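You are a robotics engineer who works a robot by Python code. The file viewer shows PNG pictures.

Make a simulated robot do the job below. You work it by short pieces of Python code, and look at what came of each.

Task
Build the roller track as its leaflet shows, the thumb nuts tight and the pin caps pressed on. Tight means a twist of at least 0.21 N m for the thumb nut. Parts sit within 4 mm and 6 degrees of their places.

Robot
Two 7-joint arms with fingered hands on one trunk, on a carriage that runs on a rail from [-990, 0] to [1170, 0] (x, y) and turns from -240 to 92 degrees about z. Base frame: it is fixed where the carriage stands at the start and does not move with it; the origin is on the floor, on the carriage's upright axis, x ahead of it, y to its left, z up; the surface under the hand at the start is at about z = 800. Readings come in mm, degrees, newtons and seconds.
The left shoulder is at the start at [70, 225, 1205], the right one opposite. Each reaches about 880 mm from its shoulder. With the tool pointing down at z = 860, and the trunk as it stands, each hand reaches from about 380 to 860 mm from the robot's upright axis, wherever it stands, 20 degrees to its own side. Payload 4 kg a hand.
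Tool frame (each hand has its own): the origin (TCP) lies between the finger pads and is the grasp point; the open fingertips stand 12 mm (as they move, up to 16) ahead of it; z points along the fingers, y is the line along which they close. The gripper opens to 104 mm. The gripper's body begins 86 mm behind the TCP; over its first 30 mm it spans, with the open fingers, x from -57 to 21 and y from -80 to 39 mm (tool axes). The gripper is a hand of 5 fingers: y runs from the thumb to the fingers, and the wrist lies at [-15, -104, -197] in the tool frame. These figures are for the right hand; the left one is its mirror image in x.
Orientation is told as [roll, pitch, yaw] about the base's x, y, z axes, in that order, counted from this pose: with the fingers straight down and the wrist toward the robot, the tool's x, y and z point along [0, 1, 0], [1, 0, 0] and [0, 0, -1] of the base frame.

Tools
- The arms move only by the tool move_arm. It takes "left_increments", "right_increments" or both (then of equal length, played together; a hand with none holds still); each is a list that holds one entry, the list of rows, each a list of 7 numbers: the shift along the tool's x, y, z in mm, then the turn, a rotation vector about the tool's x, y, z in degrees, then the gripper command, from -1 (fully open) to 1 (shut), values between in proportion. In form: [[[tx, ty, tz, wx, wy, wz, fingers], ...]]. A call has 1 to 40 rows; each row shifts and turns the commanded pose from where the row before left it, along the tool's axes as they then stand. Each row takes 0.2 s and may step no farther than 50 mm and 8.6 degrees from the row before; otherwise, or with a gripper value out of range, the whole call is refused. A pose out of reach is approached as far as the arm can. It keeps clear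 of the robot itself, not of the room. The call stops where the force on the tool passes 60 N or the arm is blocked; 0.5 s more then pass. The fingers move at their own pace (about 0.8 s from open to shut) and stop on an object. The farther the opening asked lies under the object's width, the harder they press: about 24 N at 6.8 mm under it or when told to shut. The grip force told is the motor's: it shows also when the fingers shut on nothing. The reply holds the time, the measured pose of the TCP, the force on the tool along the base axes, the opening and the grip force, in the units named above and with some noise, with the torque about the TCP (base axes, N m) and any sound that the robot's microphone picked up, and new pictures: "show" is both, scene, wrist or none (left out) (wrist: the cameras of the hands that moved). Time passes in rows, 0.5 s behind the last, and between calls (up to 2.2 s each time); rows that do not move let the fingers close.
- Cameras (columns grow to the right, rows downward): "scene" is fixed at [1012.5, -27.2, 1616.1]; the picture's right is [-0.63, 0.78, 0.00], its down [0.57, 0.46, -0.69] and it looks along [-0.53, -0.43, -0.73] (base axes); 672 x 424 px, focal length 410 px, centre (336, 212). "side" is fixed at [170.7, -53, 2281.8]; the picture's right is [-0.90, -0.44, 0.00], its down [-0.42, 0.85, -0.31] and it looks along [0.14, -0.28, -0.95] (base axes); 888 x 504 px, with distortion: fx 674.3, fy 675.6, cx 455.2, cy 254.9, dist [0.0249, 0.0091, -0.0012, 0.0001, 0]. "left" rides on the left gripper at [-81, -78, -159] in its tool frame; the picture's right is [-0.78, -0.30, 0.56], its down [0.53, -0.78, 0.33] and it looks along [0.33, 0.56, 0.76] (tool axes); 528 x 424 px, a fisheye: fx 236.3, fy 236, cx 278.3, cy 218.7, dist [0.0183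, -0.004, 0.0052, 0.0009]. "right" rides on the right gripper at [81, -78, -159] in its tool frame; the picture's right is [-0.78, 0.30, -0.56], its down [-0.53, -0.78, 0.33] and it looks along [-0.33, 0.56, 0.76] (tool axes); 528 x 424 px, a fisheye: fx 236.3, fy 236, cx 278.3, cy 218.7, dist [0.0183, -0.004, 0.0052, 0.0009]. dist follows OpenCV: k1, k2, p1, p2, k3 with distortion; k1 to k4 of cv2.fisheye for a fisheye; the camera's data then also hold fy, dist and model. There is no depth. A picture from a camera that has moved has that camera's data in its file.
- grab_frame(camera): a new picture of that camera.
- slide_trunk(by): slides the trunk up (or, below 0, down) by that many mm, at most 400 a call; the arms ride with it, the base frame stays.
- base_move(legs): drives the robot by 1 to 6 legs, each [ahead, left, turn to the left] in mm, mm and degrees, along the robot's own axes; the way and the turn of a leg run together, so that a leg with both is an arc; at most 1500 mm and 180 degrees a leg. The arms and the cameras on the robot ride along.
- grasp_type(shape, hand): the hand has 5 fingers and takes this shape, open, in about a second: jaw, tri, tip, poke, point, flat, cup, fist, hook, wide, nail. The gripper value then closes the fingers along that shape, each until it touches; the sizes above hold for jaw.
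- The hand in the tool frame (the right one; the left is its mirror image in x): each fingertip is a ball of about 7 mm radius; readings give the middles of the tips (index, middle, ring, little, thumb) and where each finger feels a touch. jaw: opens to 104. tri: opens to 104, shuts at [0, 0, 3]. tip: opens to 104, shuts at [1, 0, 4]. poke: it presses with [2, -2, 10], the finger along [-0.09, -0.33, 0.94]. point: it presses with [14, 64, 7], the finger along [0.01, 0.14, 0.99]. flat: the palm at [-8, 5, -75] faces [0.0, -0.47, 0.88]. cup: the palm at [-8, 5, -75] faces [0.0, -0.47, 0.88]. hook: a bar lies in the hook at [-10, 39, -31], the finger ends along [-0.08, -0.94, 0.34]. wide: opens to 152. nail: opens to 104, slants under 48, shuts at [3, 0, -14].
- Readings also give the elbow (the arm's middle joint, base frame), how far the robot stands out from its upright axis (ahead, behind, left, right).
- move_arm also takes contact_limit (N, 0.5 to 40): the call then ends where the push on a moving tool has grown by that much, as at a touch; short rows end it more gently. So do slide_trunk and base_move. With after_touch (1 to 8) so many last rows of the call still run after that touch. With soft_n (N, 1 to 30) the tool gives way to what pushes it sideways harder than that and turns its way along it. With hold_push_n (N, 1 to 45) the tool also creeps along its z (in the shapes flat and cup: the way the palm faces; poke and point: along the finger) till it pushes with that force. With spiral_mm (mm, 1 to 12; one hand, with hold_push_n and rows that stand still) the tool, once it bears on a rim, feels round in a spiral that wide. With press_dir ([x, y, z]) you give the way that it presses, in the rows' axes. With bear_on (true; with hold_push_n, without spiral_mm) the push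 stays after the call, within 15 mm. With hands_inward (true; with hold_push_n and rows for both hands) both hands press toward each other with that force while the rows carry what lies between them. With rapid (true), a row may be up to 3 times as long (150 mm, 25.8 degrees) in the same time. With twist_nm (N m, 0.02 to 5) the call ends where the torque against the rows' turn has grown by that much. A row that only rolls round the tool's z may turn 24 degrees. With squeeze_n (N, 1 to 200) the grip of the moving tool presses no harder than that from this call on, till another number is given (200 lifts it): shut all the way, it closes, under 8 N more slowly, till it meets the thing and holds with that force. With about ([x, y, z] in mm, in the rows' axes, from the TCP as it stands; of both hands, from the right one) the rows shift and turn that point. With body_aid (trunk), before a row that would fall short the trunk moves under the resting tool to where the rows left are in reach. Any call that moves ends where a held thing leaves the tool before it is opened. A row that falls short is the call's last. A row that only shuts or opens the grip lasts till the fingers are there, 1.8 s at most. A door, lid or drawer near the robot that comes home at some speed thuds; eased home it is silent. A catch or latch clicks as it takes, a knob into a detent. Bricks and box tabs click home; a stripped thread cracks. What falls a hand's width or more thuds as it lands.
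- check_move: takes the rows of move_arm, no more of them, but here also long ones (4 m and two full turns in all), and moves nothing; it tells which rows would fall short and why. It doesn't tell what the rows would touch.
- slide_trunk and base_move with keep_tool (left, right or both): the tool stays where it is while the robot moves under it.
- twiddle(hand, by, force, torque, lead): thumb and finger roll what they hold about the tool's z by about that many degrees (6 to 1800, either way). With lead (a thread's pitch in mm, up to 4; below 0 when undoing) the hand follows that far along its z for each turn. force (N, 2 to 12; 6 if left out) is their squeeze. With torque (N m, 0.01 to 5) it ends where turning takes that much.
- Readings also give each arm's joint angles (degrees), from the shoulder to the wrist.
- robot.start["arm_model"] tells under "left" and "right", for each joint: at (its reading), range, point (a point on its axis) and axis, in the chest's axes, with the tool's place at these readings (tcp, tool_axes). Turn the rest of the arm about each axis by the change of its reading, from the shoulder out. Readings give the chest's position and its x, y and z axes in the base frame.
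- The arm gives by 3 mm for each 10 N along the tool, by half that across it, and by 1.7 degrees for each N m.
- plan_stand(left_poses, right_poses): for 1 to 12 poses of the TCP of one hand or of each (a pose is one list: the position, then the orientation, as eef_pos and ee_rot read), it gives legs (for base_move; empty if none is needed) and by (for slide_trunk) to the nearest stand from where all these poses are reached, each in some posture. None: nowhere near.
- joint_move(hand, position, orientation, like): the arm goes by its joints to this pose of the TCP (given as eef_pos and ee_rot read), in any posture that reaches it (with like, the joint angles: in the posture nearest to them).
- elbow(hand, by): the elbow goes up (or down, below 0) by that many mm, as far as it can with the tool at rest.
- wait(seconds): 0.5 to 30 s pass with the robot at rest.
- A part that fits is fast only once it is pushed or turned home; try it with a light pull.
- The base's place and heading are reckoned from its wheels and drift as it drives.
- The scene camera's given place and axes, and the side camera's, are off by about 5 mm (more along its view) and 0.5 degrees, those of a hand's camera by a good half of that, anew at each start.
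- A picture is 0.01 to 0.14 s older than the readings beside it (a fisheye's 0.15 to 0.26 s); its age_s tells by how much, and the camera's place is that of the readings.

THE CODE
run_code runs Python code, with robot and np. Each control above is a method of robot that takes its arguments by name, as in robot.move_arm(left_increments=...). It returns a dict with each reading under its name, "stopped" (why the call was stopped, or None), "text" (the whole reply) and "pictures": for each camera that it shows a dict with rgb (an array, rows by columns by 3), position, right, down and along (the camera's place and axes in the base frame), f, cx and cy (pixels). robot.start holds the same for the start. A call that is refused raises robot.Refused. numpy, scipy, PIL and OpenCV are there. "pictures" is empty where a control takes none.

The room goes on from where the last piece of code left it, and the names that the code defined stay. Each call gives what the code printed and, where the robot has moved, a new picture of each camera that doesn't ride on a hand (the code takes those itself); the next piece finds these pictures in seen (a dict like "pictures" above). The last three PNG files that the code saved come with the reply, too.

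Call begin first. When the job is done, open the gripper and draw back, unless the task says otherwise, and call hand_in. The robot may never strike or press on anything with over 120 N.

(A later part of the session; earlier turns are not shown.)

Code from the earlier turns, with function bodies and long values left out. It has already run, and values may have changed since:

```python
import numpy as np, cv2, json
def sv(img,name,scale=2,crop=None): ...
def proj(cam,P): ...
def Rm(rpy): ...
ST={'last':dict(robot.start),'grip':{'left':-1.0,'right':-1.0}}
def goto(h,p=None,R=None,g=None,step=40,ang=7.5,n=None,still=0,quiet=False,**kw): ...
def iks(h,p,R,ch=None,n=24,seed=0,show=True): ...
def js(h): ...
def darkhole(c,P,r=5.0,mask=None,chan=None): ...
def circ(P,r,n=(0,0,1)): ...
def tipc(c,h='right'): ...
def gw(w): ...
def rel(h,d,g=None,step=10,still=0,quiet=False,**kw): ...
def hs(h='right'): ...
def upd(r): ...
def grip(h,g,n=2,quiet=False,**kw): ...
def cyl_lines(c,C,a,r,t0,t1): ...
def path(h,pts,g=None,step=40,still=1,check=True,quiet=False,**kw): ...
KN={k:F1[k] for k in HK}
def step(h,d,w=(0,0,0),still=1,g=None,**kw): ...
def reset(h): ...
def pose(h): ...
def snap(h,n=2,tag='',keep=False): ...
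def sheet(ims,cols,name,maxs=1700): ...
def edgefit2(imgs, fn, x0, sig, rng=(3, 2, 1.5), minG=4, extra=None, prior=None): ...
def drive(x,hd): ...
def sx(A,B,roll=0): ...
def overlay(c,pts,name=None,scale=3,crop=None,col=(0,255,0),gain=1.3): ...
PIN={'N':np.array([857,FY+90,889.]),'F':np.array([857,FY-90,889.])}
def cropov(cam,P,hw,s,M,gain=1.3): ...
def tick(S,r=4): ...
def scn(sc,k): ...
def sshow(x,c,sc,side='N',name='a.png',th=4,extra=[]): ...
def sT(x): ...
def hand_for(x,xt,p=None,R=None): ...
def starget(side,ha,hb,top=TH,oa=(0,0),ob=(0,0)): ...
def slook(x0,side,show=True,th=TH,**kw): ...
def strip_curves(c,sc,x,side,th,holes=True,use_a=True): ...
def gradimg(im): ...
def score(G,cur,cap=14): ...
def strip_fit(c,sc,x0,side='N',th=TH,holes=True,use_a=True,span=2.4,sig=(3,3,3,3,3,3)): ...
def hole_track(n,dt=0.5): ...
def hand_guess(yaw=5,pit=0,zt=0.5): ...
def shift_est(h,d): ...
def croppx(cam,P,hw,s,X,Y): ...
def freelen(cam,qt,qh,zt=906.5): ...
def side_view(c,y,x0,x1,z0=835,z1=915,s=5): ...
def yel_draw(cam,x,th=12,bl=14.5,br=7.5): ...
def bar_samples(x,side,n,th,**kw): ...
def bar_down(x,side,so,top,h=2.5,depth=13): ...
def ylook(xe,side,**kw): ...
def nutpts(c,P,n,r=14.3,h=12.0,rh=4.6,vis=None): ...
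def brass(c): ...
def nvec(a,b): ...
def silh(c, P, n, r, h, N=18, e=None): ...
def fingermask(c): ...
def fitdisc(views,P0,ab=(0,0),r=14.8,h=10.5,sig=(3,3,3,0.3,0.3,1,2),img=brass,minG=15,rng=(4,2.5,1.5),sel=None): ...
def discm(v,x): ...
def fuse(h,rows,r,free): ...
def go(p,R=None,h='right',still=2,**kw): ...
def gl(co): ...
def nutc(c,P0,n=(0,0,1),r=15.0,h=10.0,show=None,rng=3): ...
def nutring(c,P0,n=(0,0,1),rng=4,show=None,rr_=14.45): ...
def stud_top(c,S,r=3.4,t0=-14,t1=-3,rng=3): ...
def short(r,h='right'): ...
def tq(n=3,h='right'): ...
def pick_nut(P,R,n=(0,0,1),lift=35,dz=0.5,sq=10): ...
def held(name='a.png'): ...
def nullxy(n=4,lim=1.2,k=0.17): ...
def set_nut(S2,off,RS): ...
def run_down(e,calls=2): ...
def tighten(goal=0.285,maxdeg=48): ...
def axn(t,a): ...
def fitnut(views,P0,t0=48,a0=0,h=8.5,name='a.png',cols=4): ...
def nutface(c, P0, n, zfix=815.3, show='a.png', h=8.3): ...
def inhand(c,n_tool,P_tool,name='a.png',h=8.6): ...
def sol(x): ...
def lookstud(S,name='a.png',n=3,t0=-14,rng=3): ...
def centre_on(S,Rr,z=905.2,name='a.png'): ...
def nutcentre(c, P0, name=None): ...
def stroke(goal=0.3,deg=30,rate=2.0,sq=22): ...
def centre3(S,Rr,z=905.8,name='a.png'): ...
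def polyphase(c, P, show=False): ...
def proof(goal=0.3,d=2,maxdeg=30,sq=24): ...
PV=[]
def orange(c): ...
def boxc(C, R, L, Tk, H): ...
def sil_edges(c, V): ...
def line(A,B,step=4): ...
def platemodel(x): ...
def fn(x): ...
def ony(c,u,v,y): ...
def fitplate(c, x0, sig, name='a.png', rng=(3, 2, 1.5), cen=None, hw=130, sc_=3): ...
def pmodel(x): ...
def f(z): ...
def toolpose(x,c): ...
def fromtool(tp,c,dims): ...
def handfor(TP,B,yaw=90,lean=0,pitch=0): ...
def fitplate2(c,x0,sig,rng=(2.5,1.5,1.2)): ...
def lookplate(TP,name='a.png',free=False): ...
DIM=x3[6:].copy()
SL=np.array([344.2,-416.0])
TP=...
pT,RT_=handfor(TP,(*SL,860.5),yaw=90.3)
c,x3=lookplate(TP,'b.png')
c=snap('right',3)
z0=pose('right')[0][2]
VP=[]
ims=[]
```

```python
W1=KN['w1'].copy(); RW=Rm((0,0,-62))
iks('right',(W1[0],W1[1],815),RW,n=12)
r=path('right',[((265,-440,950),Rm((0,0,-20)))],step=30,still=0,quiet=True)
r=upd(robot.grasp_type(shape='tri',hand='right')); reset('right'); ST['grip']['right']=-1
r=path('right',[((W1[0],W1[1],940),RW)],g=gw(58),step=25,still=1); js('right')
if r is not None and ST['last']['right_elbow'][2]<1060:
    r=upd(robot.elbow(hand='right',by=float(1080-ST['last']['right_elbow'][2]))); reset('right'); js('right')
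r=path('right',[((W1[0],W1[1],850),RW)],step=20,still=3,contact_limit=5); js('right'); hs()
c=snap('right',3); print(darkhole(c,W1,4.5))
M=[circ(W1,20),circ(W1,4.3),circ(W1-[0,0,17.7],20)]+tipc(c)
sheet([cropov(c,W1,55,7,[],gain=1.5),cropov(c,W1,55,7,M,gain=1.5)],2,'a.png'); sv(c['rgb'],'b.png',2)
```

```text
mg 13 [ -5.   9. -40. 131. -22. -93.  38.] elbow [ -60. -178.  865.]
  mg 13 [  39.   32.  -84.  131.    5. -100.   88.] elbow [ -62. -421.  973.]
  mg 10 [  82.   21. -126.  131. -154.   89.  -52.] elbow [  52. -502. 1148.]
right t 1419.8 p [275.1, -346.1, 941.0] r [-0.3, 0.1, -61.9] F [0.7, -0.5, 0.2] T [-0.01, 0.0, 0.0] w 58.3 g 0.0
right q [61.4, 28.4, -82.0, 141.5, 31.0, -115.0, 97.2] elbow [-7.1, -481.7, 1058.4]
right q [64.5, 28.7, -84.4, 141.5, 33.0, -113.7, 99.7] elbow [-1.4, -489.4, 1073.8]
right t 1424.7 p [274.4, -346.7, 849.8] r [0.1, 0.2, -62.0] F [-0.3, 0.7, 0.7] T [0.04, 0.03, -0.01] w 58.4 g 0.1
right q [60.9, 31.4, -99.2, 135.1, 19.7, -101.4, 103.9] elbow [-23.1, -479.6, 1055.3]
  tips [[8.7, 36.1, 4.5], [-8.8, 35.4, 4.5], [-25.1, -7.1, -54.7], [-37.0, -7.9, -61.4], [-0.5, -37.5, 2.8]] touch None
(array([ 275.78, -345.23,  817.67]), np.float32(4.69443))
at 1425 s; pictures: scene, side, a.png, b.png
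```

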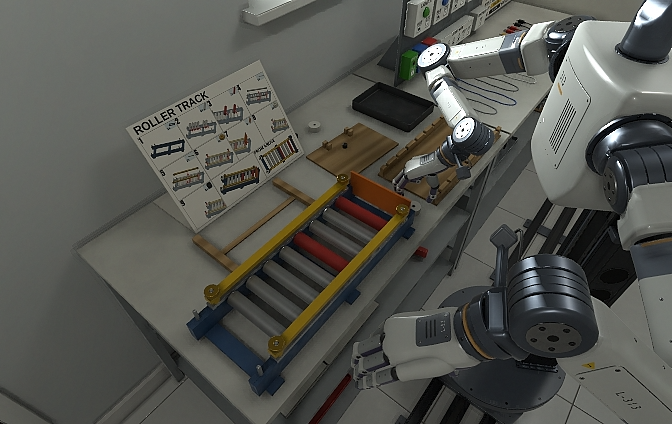

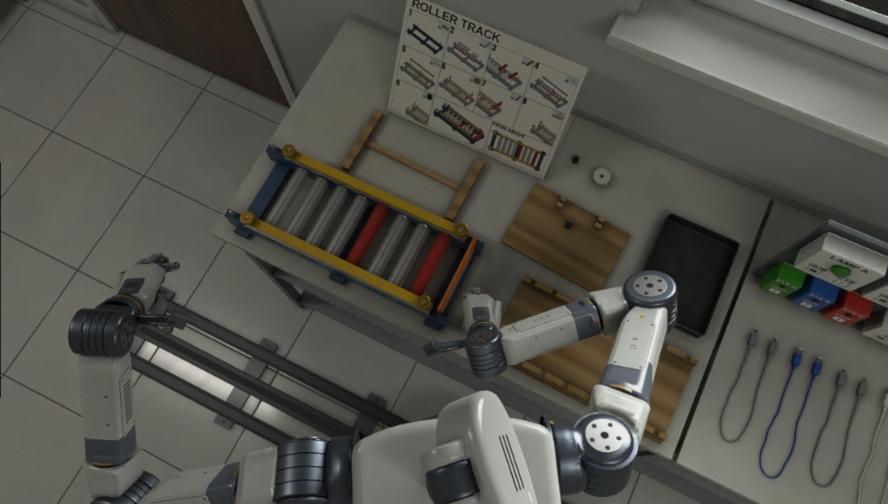

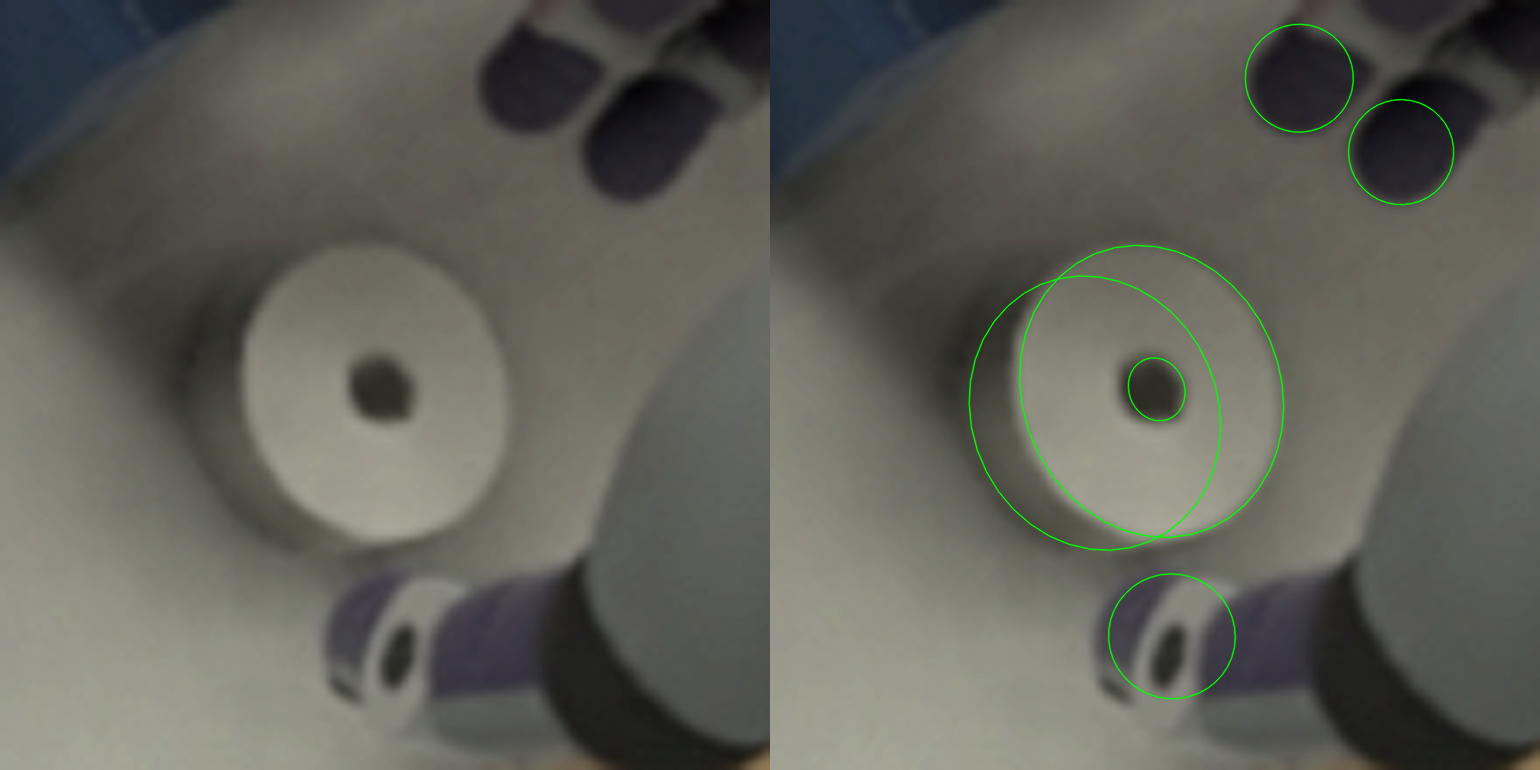

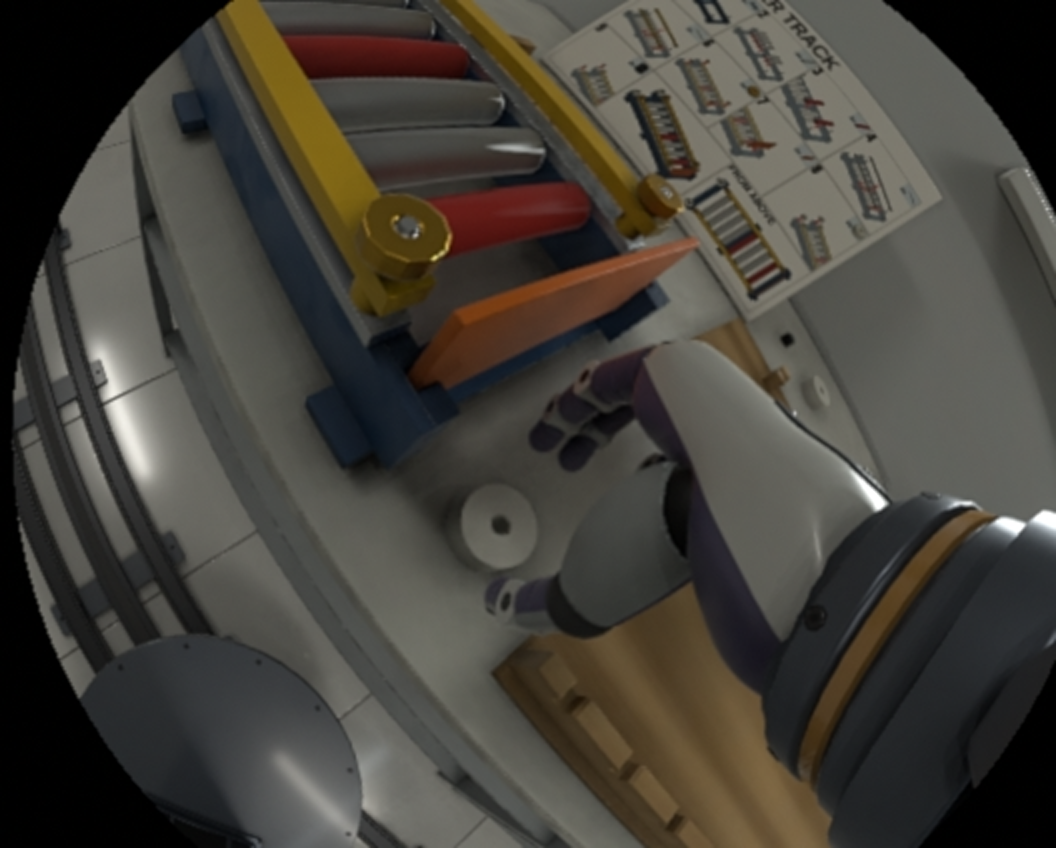

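```python
def wheelfit(c,P0,n=(0,0,1),sig=(3,3,3,0.001,0.001),name=None,r=20.0,rh=4.65):
    P0=np.array(P0,float); o=darkhole(c,P0,4.7)
    if o is not None: P0=o[0]
    n0=np.array(n,float)
    def nn(x): v=n0+[x[3],x[4],0]; return v/np.linalg.norm(v)
    fn=lambda x:[(0,proj(c,circ(x[:3],r,nn(x))[:-1])),(0,proj(c,circ(x[:3],rh,nn(x))[:-1:2]))]
    x,info=edgefit2([c['rgb']],fn,[*P0,0,0],sig,rng=(2,1.5),minG=5); P=x[:3]
    if name:
        M=[circ(P,r,nn(x)),circ(P,rh,nn(x)),silh(c,P,nn(x),r,18)[1]]+tipc(c)
        sheet([cropov(c,P,55,7,[],gain=1.5),cropov(c,P,55,7,M,gain=1.5)],2,name)
    return P,nn(x),info
def pick_wheel(P,R,dz=2.0,sq=10):
    T=P-R@np.array([0,0.3,0]); go((T[0],T[1],P[2]+14),R,step=12)
    r=goto('right',(T[0],T[1],P[2]-dz),R,step=3,still=1,quiet=True,contact_limit=3)
    if r.get('stopped'): print('touch on the way down',pose('right')[0]); hs(); return None
    c=snap('right',3); P2,n,info=wheelfit(c,P,sig=(3,3,0.3,.001,.001)); p,Rr=pose('right'); e=Rr.T@(P2-p); print('in tool',e,info)
    if np.linalg.norm(e[:2])>4: return None
    step('right',Rr@np.array([e[0]-0.2,e[1]-0.3,0]),still=1)
    r=grip('right',1,3,squeeze_n=sq); hs()
    r=rel('right',(0,0,30),step=8,still=2); hs()
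    return heldw(e[2])
def heldw(z,name='a.png'):
    c=snap('right',3); p,R=pose('right'); P,n,info=wheelfit(c,p+R@np.array([0,0,z]),-R[:,2],sig=(3,3,0.5,.1,.1),name=name); e=R.T@(P-p); print('wheel in tool',e,'tilt',np.degrees(R.T@n)[:2],info['n'],info['med'],info['sd']); return e
P,n,info=wheelfit(c,W1); print(P,info)
ew=pick_wheel(np.r_[wheelfit(c,W1,sig=(3,3,0.01,.001,.001))[0]],RW)
```

```text
[ 275.75 -344.5   818.49] {'n': [(59, 59)], 'med': 0.12, 'sd': array([0.11, 0.29, 0.54, 0.  , 0.  ])}
in tool [ 0.94  0.15 -2.05] {'n': [(58, 59)], 'med': 0.14, 'sd': array([0.08, 0.18, 0.26, 0.  , 0.  ])}
right t 1430.1 p [274.3, -344.5, 815.7] r [0.2, 0.3, -61.8] F [0.2, -0.7, 1.3] T [0.01, -0.04, 0.04] w 29.7 g 10.2
  tips [[8.5, 20.9, 3.3], [-8.3, 20.9, 3.9], [-25.3, -6.8, -63.3], [-36.1, -7.1, -68.6], [-0.1, -24.5, 3.3]] touch [[6.8, 15.5, 3.2], [-6.2, 16.4, 4.1], None, None, [-0.9, -20.6, 2.4]]
right t 1431.4 p [274.8, -345.3, 846.9] r [0.2, 0.3, -61.8] F [-0.2, 0.2, -0.9] T [-0.03, 0.01, 0.02] w 29.7 g 9.9
  tips [[8.5, 20.9, 3.3], [-8.3, 20.9, 3.9], [-26.0, -5.4, -65.0], [-37.5, -5.4, -69.8], [1.6, -26.3, 3.5]] touch [[7.1, 15.7, 3.2], [-7.3, 15.9, 4.0], None, None, [0.1, -19.9, 3.3]]
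wheel in tool [-1.41 -0.36 -1.04] tilt [-0.9  -1.63] [(48, 59)] 0.13 [0.15 0.65 1.   0.02 0.01]
at 1431 s; pictures: scene, side, a.png
```

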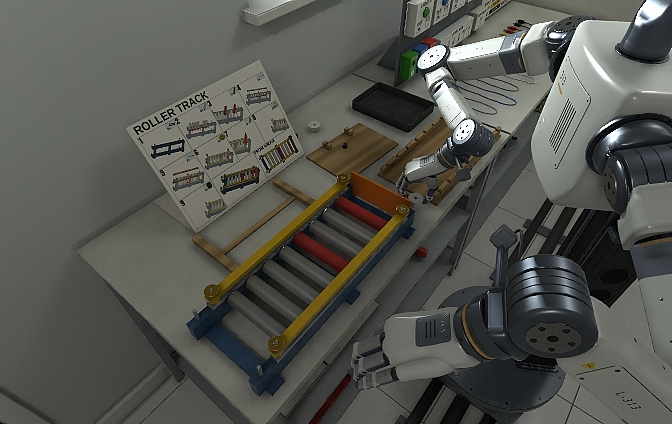

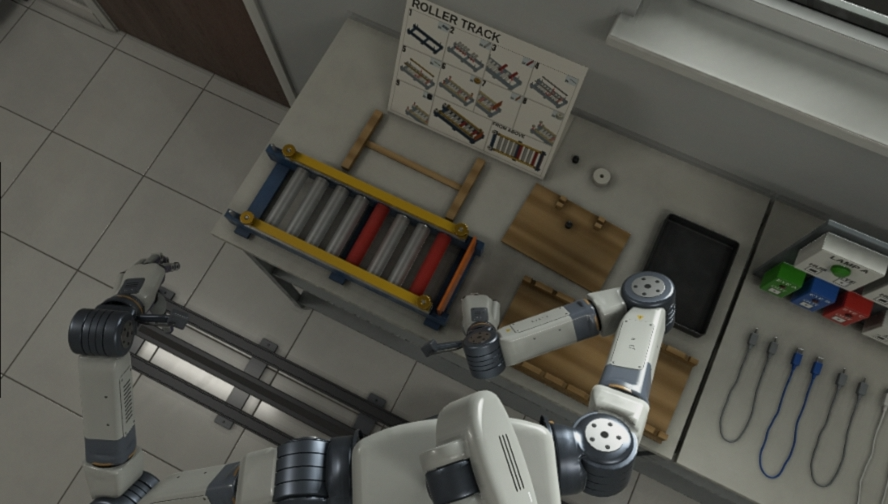

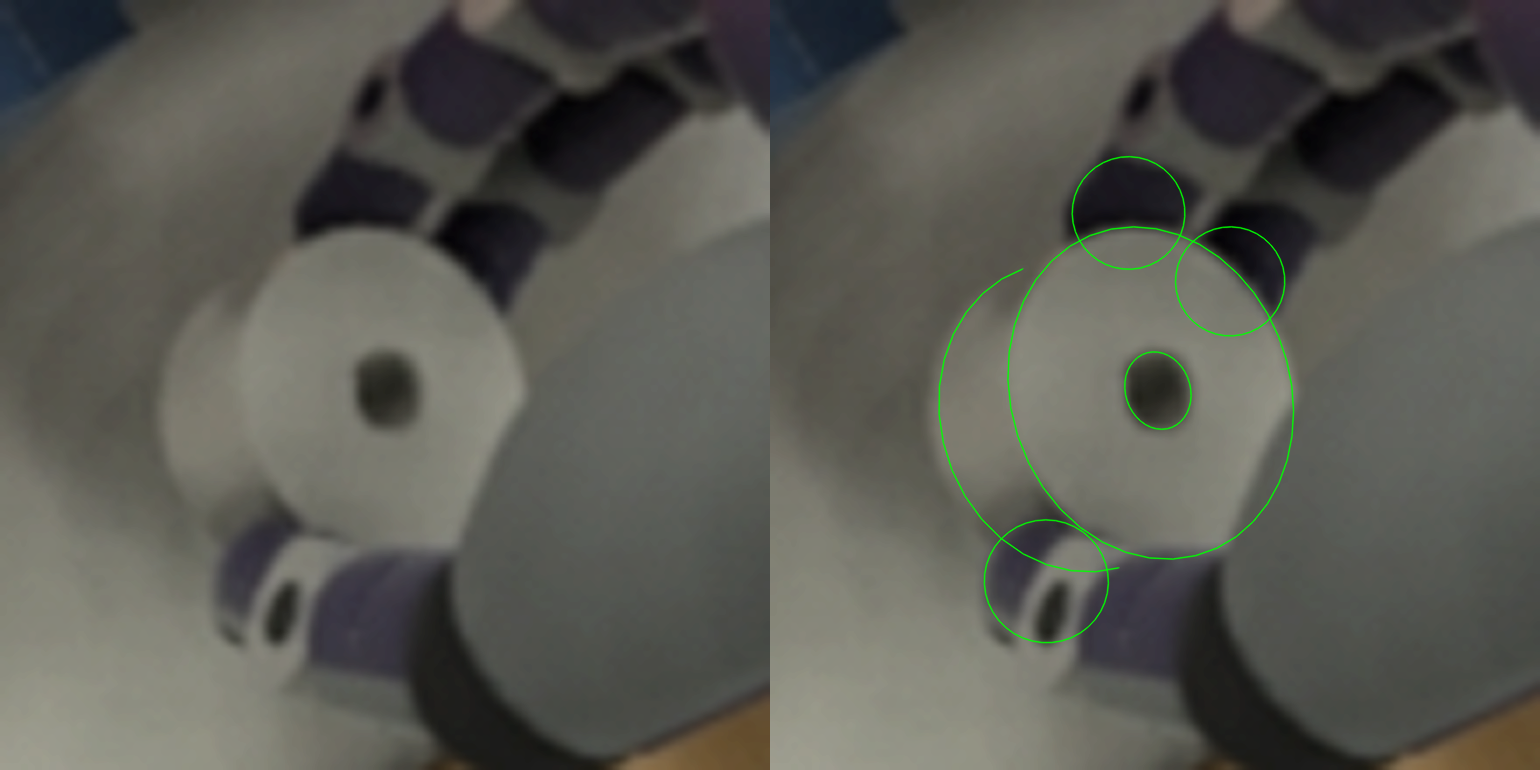

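```python
RS=Rm((0,0,-45)); p,R=pose('right')
r=path('right',[((p[0],p[1]-10,935),R),((330,-370,975),RS),((415,-335,975),RS)],step=30,still=1); js('right'); hs()
if ST['last']['right_elbow'][2]<1070:
    r=upd(robot.elbow(hand='right',by=float(1090-ST['last']['right_elbow'][2]))); reset('right'); js('right')
if r is not None and ST['last']['right_elbow'][2]>1040:
    r=drive(580,-59.5); hs()
    S=PIN['N']
    r=path('right',[((S[0],S[1],975),RS),((S[0],S[1],950),RS)],step=20,still=3); js('right')
    c=snap('right',3); M=cyl_lines(c,S,[0,0,1],4,-31.5,0)
    sheet([cropov(c,S,45,9,[],gain=1.6),cropov(c,S,45,9,M,gain=1.6)],2,'a.png'); ew=heldw(-2,'b.png')
```

```text
right t 1434.1 p [415.1, -336.4, 975.1] r [-0.1, -0.3, -45.3] F [0.8, -0.1, -0.9] T [-0.01, -0.02, 0.02] w 29.7 g 10.1
right q [78.9, 13.6, -86.5, 120.5, 43.6, -96.1, 87.7] elbow [95.3, -486.7, 1139.2]
  tips [[8.6, 19.7, 3.8], [-8.3, 20.9, 3.9], [-26.0, -5.4, -65.0], [-37.5, -5.4, -69.8], [1.6, -26.3, 3.5]] touch [[6.4, 15.9, 4.2], [-6.9, 15.8, 3.8], None, None, [-0.4, -19.8, 2.9]]
[575.3, 1.7, -60.3] None [ 579.77   -0.33 1203.23]
left t 1437.2 p [1209.1, -100.7, 1081.0] r [0.0, 0.0, -60.0] F [0.9, -0.4, 0.6] T [0.0, -0.01, -0.01] w 103.8 g 0.0
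right t 1437.2 p [850.9, -337.4, 974.4] r [-0.2, -0.2, -45.8] F [0.1, -0.4, 0.3] T [-0.02, 0.01, -0.03] w 29.7 g 9.7
  tips [[8.6, 19.7, 3.8], [-8.3, 20.9, 3.9], [-26.0, -5.4, -65.0], [-37.5, -5.4, -69.8], [1.6, -26.3, 3.5]] touch [[6.8, 15.9, 4.5], [-6.7, 15.5, 4.1], None, None, [-0.1, -20.0, 3.6]]
right t 1438.4 p [855.8, -326.1, 950.6] r [-0.1, -0.2, -44.9] F [0.6, -0.4, -0.1] T [0.06, -0.03, 0.0] w 29.7 g 10.2
right q [76.4, 11.8, -89.1, 119.2, 40.1, -95.0, 88.5] elbow [540.0, -482.0, 1125.6]
wheel in tool [-1.23 -0.89 -1.96] tilt [-0.94 -1.23] [(48, 59)] 0.13 [0.07 0.3  0.43 0.02 0.01]
at 1438 s; pictures: scene, side, a.png, b.png
```

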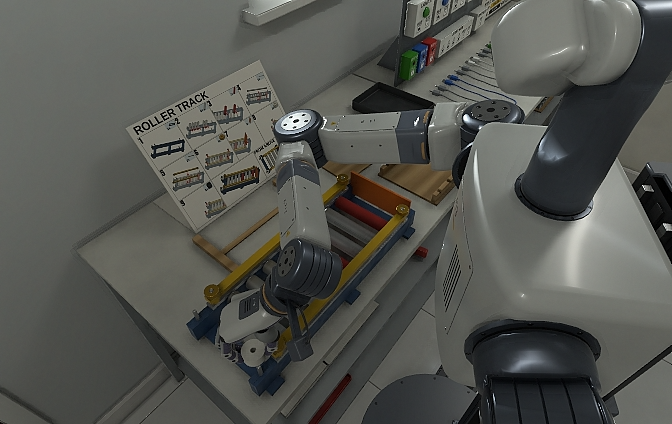

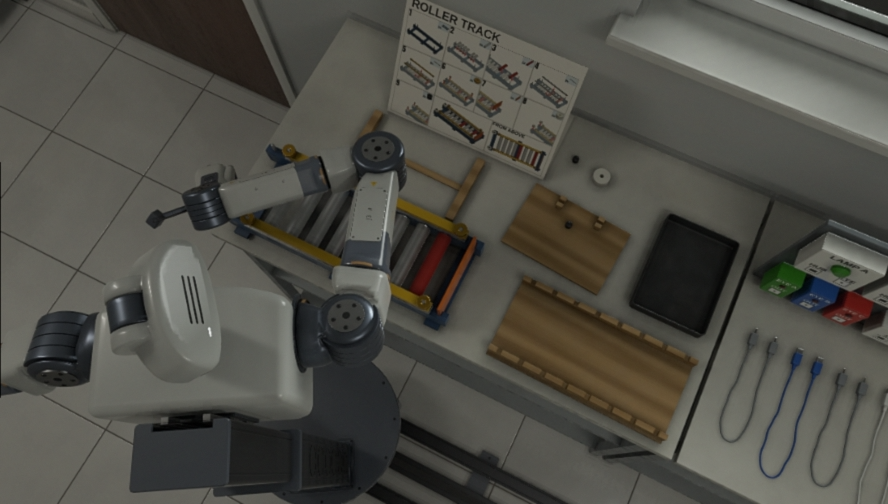

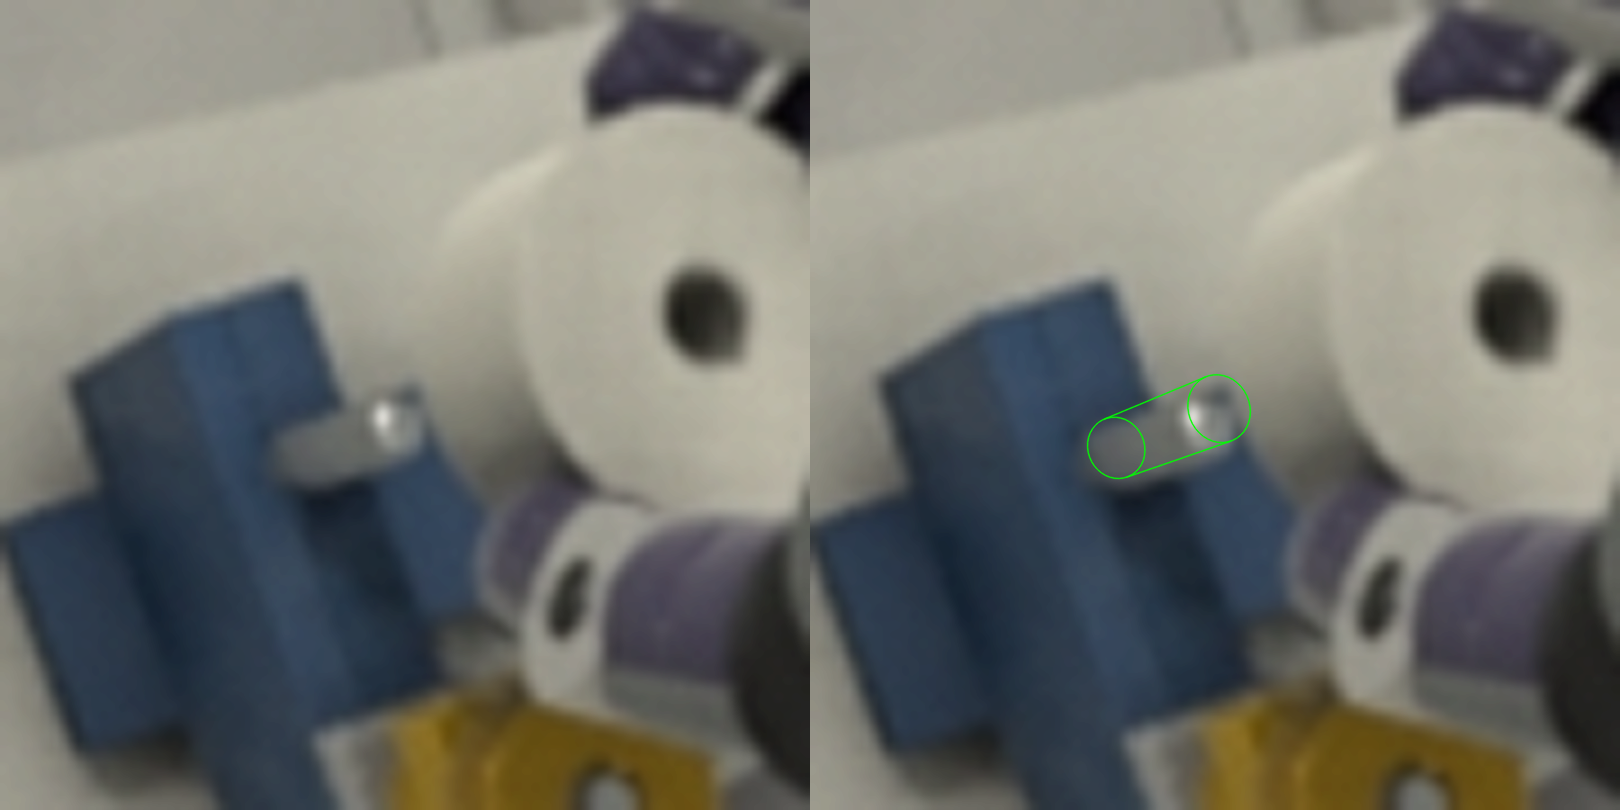

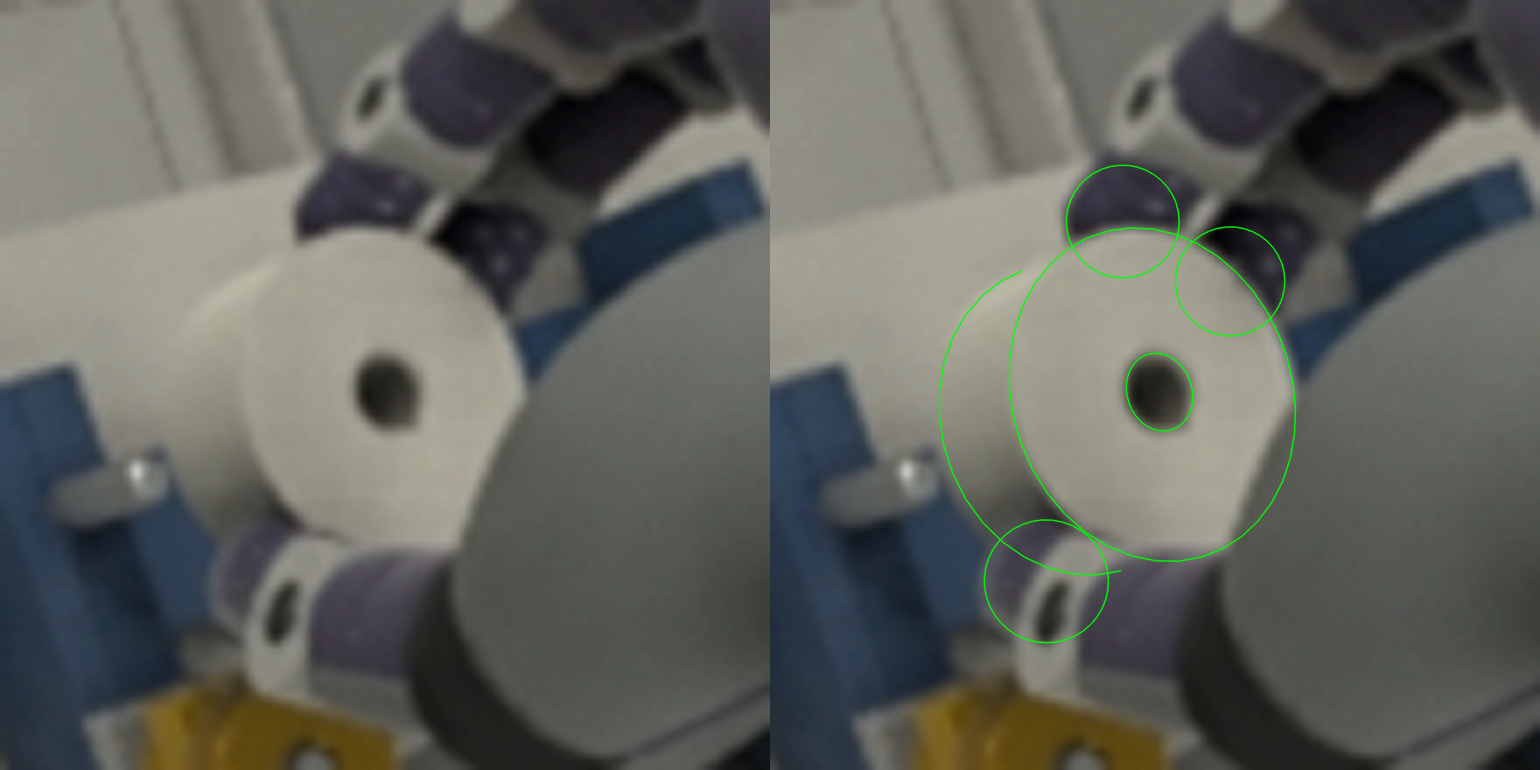

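```python
def pinlines(c,x,zb=857.5):
    # x: px,py,z of tip-ball centre,r
    C=np.array([x[0],x[1],x[2]]); r=x[3]; L=cyl_lines(c,C,[0,0,1],r,zb-x[2]+3,-1)[:2]
    d=c['position']-C; d/=np.linalg.norm(d); e2=np.cross(d,[0,0,1.]); e2/=np.linalg.norm(e2); e1=np.cross(e2,d); t=np.radians(np.linspace(-80,80,12))[:,None]
    tip=C+r*(np.cos(t)*e1+np.sin(t)*e2); h=d*[1,1,0]; h/=np.linalg.norm(h)
    foot=np.array([x[0],x[1],zb])+r*(np.cos(t)*h+np.sin(t)*e2)
    return [k[::2] for k in L]+[tip,foot]
def pinfit(c,S,zc=885.0,sig=(3,3,2,0.2),name='a.png',rng=3,zb=857.5,foot=True):
    fn=lambda x:[(0,proj(c,k)) for k in pinlines(c,x,zb)[:4 if foot else 3]]
    G=[gradimg(c['rgb'])]; b=max((score(G,fn([S[0]+a,S[1]+b,zc,4]),25),a,b) for a in np.arange(-rng,rng+.1,0.5) for b in np.arange(-rng,rng+.1,0.5))
    x,info=edgefit2([c['rgb']],fn,[S[0]+b[1],S[1]+b[2],zc,4],sig,rng=(1.5,1.2),minG=4); print('pin',x,info)
    im=[cropov(c,[x[0],x[1],875],25,16,m,gain=1.8) for m in([],pinlines(c,x,zb))]
    if name: sheet(im,2,name)
    return x,im[1]
ims=[]
for v,k in [(c,'N'),(PV[0],'F'),(PV[0],'N'),(PV[2],'F'),(PV[2],'N'),(PV[3],'N')]:
    x,im=pinfit(v,PIN[k]+[-1,1,0],name=None); ims.append(im)
sheet(ims,3,'a.png')
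```

```text
pin [ 855.8  -326.83  884.42    4.17] {'n': [(38, 44)], 'med': 0.14, 'sd': array([0.1 , 0.3 , 0.89, 0.11])}
pin [ 856.82 -504.09  886.08    4.  ] {'n': [(38, 44)], 'med': 0.17, 'sd': array([0.29, 0.23, 0.88, 0.1 ])}
pin [ 856.68 -323.72  884.55    4.02] {'n': [(36, 44)], 'med': 0.22, 'sd': array([0.38, 0.36, 1.01, 0.12])}
pin [ 861.23 -509.1   881.12    4.26] {'n': [(42, 44)], 'med': 0.17, 'sd': array([0.35, 0.43, 0.62, 0.11])}
pin [ 858.06 -324.29  884.37    4.06] {'n': [(32, 44)], 'med': 0.12, 'sd': array([0.48, 0.1 , 0.71, 0.1 ])}
pin [ 852.68 -324.6   885.23    4.  ] {'n': [(20, 44)], 'med': 0.31, 'sd': array([0.65, 0.26, 1.37, 0.17])}
at 1438 s; pictures: a.png
```

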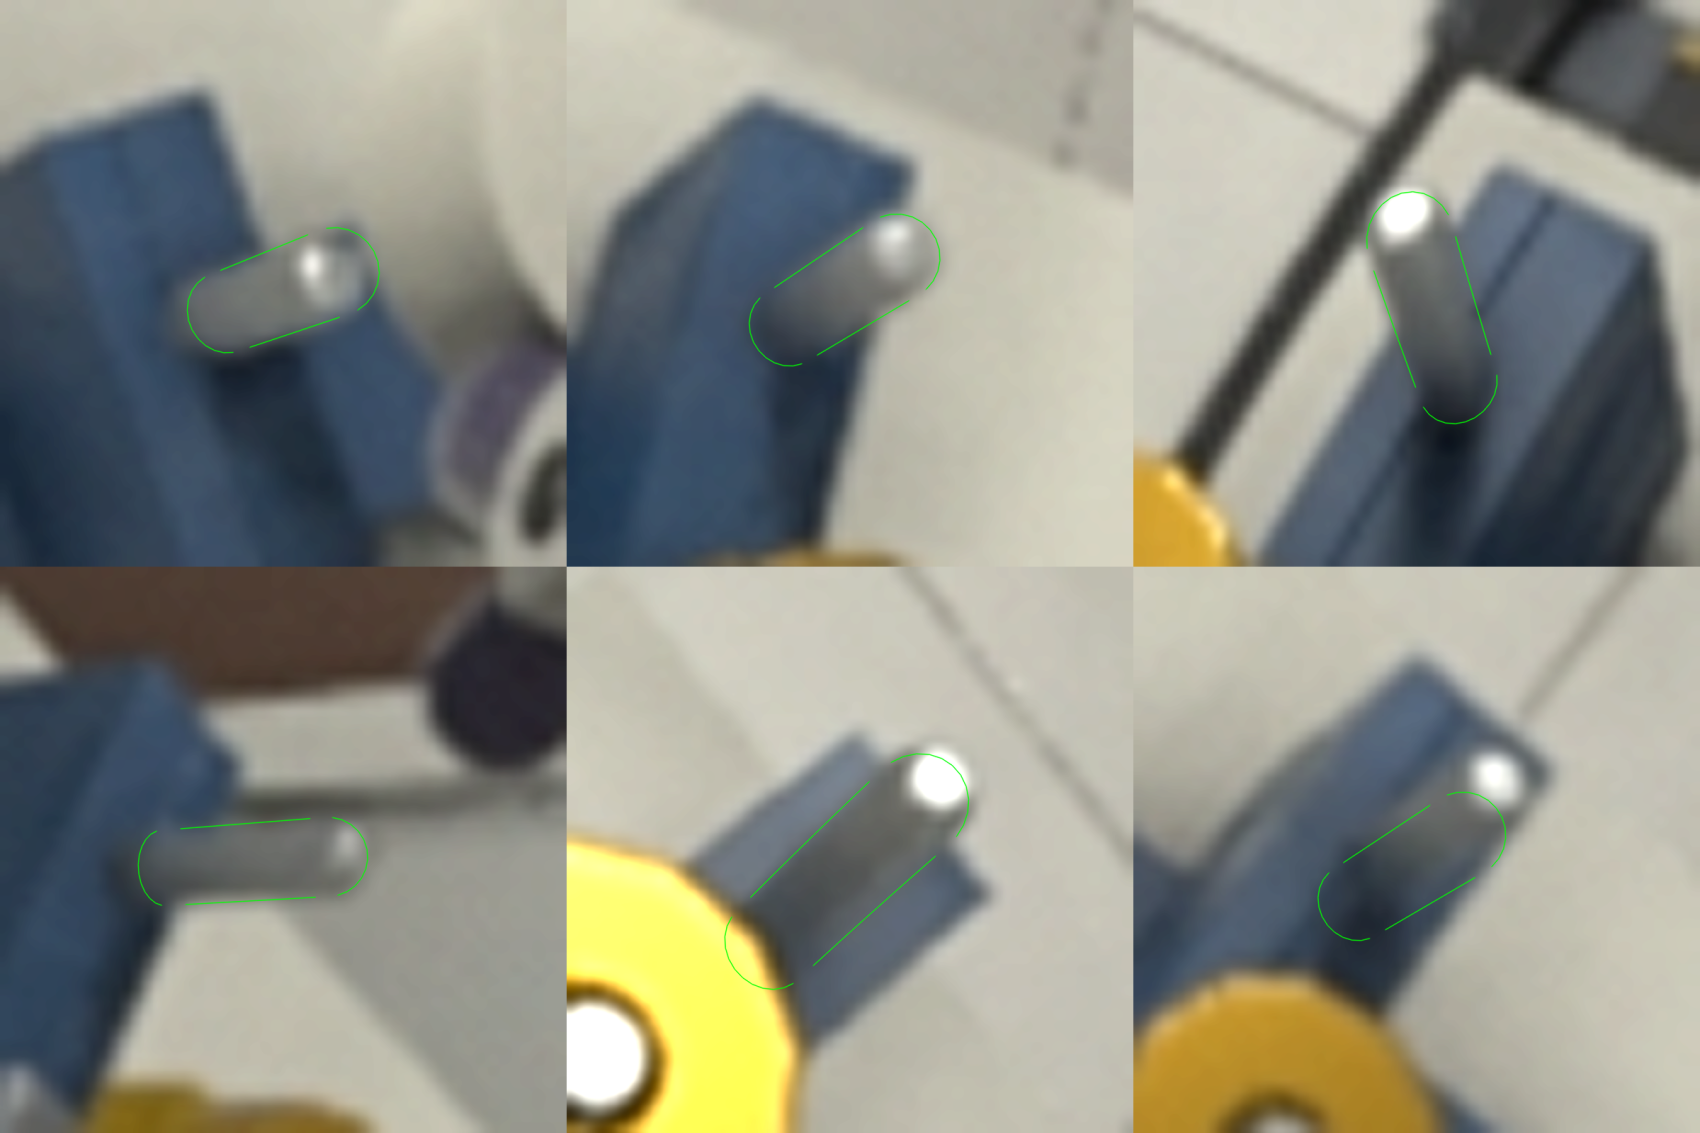

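```python
def set_wheel(xy,off,RS,zmin=868):
    T=np.array([xy[0],xy[1],0])-RS@np.array([off[0],off[1],0])
    go((T[0],T[1],912),RS,step=12)
    for i in range(5):
        z=pose('right')[0][2]
        r=rel('right',(0,0,zmin-z),step=2,contact_limit=3,quiet=True); F,Tq=tq(1); print('z',pose('right')[0],'F',F,r.get('stopped') is not None); hs()
        if not r.get('stopped'): break
        if np.hypot(*F[:2])>1.2: print(' null',nullxy())
        else: break
    return heldw(-2)
ew=set_wheel((855.9,-326.6),(-0.9,-0.5),RS); js('right')
```

```text
z [ 858.15 -325.73  903.63] F [ 1.65  1.33 -0.36] True
  tips [[8.6, 19.7, 3.8], [-8.7, 20.2, 4.1], [-25.2, -4.2, -64.8], [-37.8, -4.9, -70.1], [1.6, -26.3, 3.5]] touch [[7.3, 16.9, 4.0], [-8.2, 16.1, 3.7], None, None, [0.4, -21.2, 2.9]]
 null [ 0.01  1.85 -0.23]
z [ 859.06 -323.73  874.73] F [0.81 0.32 0.83] True
  tips [[8.7, 20.3, 3.7], [-9.2, 21.3, 3.3], [-25.2, -4.2, -64.8], [-37.8, -4.9, -70.1], [-0.5, -24.8, 2.5]] touch [[5.7, 16.2, 4.1], [-8.2, 15.8, 4.1], None, None, [-0.8, -19.8, 3.2]]
wheel in tool [-1.33 -0.65 -1.8 ] tilt [ 1.57 -0.84] [(45, 59)] 0.31 [0.12 0.4  0.56 0.02 0.01]
right q [69.6, 12.1, -96.2, 115.0, 30.7, -88.8, 89.8] elbow [531.4, -469.3, 1089.7]
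at 1451 s; pictures: scene, side, a.png
```

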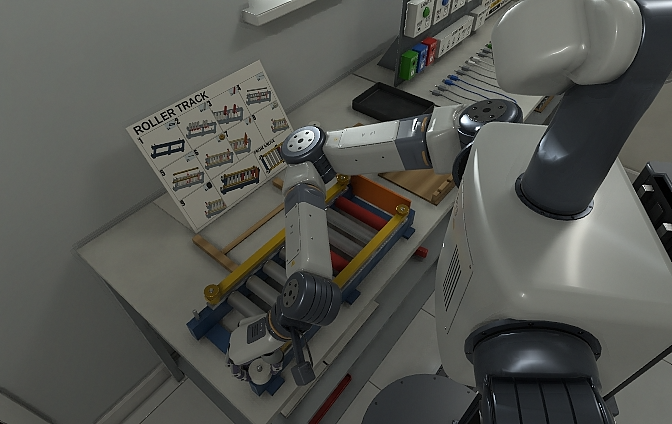

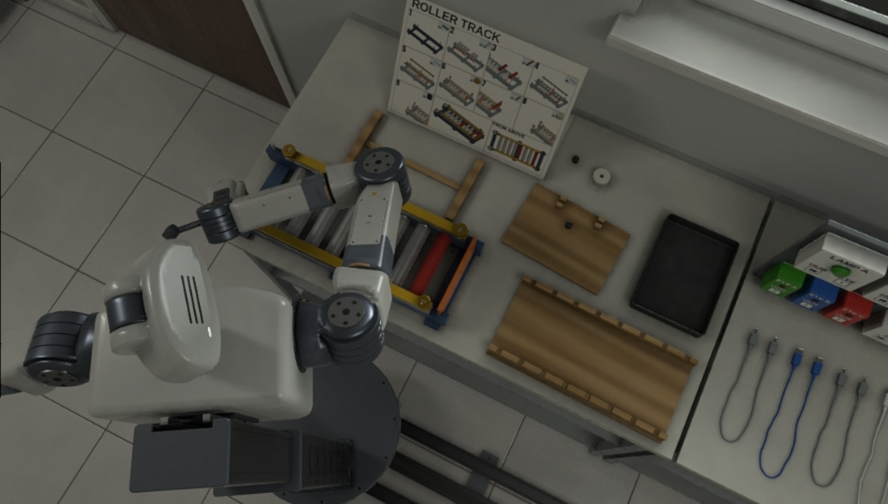

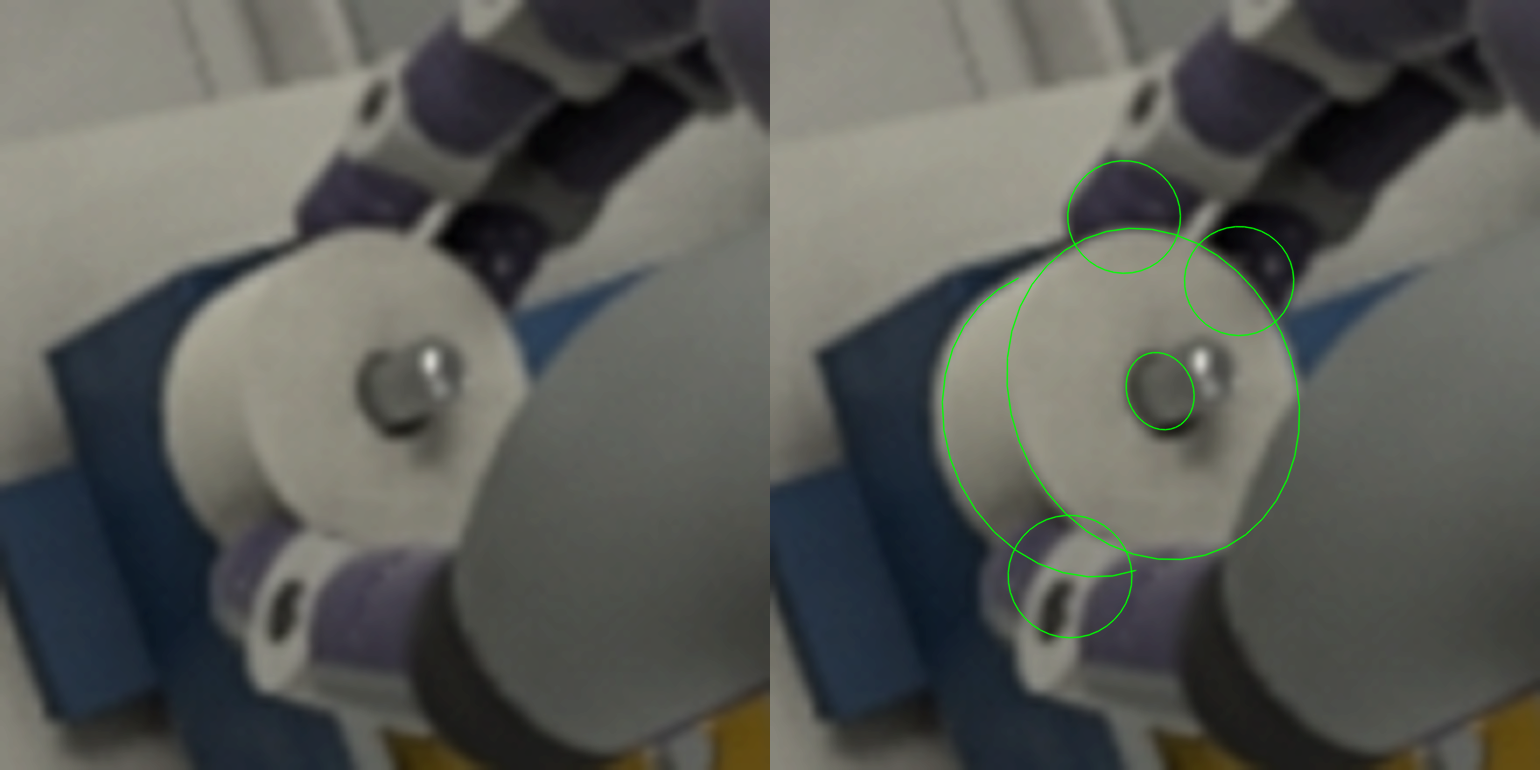

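```python
r=grip('right',gw(46),3); hs(); reset('right')
r=rel('right',(0,0,45),step=8,still=2,contact_limit=4)
c=snap('right',3); i1=cropov(c,[857,-325,877],50,7,[],gain=1.5); print(wheelfit(c,[857.5,-324,877]))
r=path('right',[((835,-420,985),Rm((0,0,-40)))],step=30,still=1,g=gw(58),quiet=True)
r=drive(137,-59.5)
W2=np.array([155,-805,819.]); RW=Rm((0,0,-60)); iks('right',(W2[0],W2[1],816),RW,n=8)
r=path('right',[((200,-650,960),Rm((0,0,-50))),((W2[0],W2[1]+10,930),RW),((W2[0],W2[1],860),RW)],step=30,still=3); js('right')
r=upd(robot.wait(seconds=1)); c=snap('right',3)
sheet([i1,cropov(c,W2,50,7,[circ(W2,20)],gain=1.5)],2,'a.png'); sv(c['rgb'],'b.png',2)
```

```text
right t 1452.5 p [858.7, -324.6, 874.9] r [0.1, 0.2, -44.9] F [0.1, -0.1, -0.4] T [0.02, -0.01, 0.0] w 46.2 g 0.0
  tips [[9.5, 29.1, 4.2], [-9.7, 31.4, 4.8], [-24.8, -6.5, -56.2], [-35.9, -8.0, -62.4], [0.2, -31.0, 3.7]] touch None
right t 1454.9 p [856.5, -326.3, 919.4] r [0.1, 0.2, -44.9] F [0.0, 0.2, -0.3] T [-0.01, 0.02, -0.02] w 46.2 g 0.0
(array([ 856.76, -322.58,  878.47]), array([ 0., -0.,  1.]), {'n': [(50, 59)], 'med': 0.26, 'sd': array([0.14, 0.54, 0.93, 0.  , 0.  ])})
[132.3, 1.3, -59.7] None [ 134.27    0.33 1206.23]
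left t 1459.7 p [763.9, -100.5, 1080.7] r [0.0, -0.1, -60.0] F [0.4, -0.5, 1.2] T [-0.03, 0.01, 0.0] w 103.8 g 0.0
right t 1459.7 p [389.7, -419.6, 987.6] r [-0.2, 0.0, -40.2] F [-0.3, 0.3, -1.3] T [-0.03, -0.03, 0.01] w 57.1 g 0.1
  mg 57 [ 60.  45. -70.  59.  61. -42.  19.] elbow [-108. -480. 1085.]
  mg 57 [ 45.  35. -32.  59.  43. -55.   6.] elbow [ -81. -451. 1017.]
  mg 33 [ 41.  10.  18.  59.   9. -67. -22.] elbow [  37. -409.  969.]
  mg 18 [  76.   46. -101.   59. -105.   31. -154.] elbow [-102. -498. 1140.]
  mg 14 [ 82.  -9. 114.  59. 124.  46. 106.] elbow [ 173. -444. 1150.]
right t 1464.4 p [155.8, -805.6, 862.6] r [0.3, 0.0, -59.7] F [0.4, 0.7, -0.8] T [0.04, 0.03, 0.04] w 57.1 g 0.1
right q [69.4, 48.4, -80.2, 64.0, 67.3, -43.6, 21.8] elbow [-120.2, -487.7, 1124.8]
at 1465 s; pictures: scene, side, a.png, b.png
```

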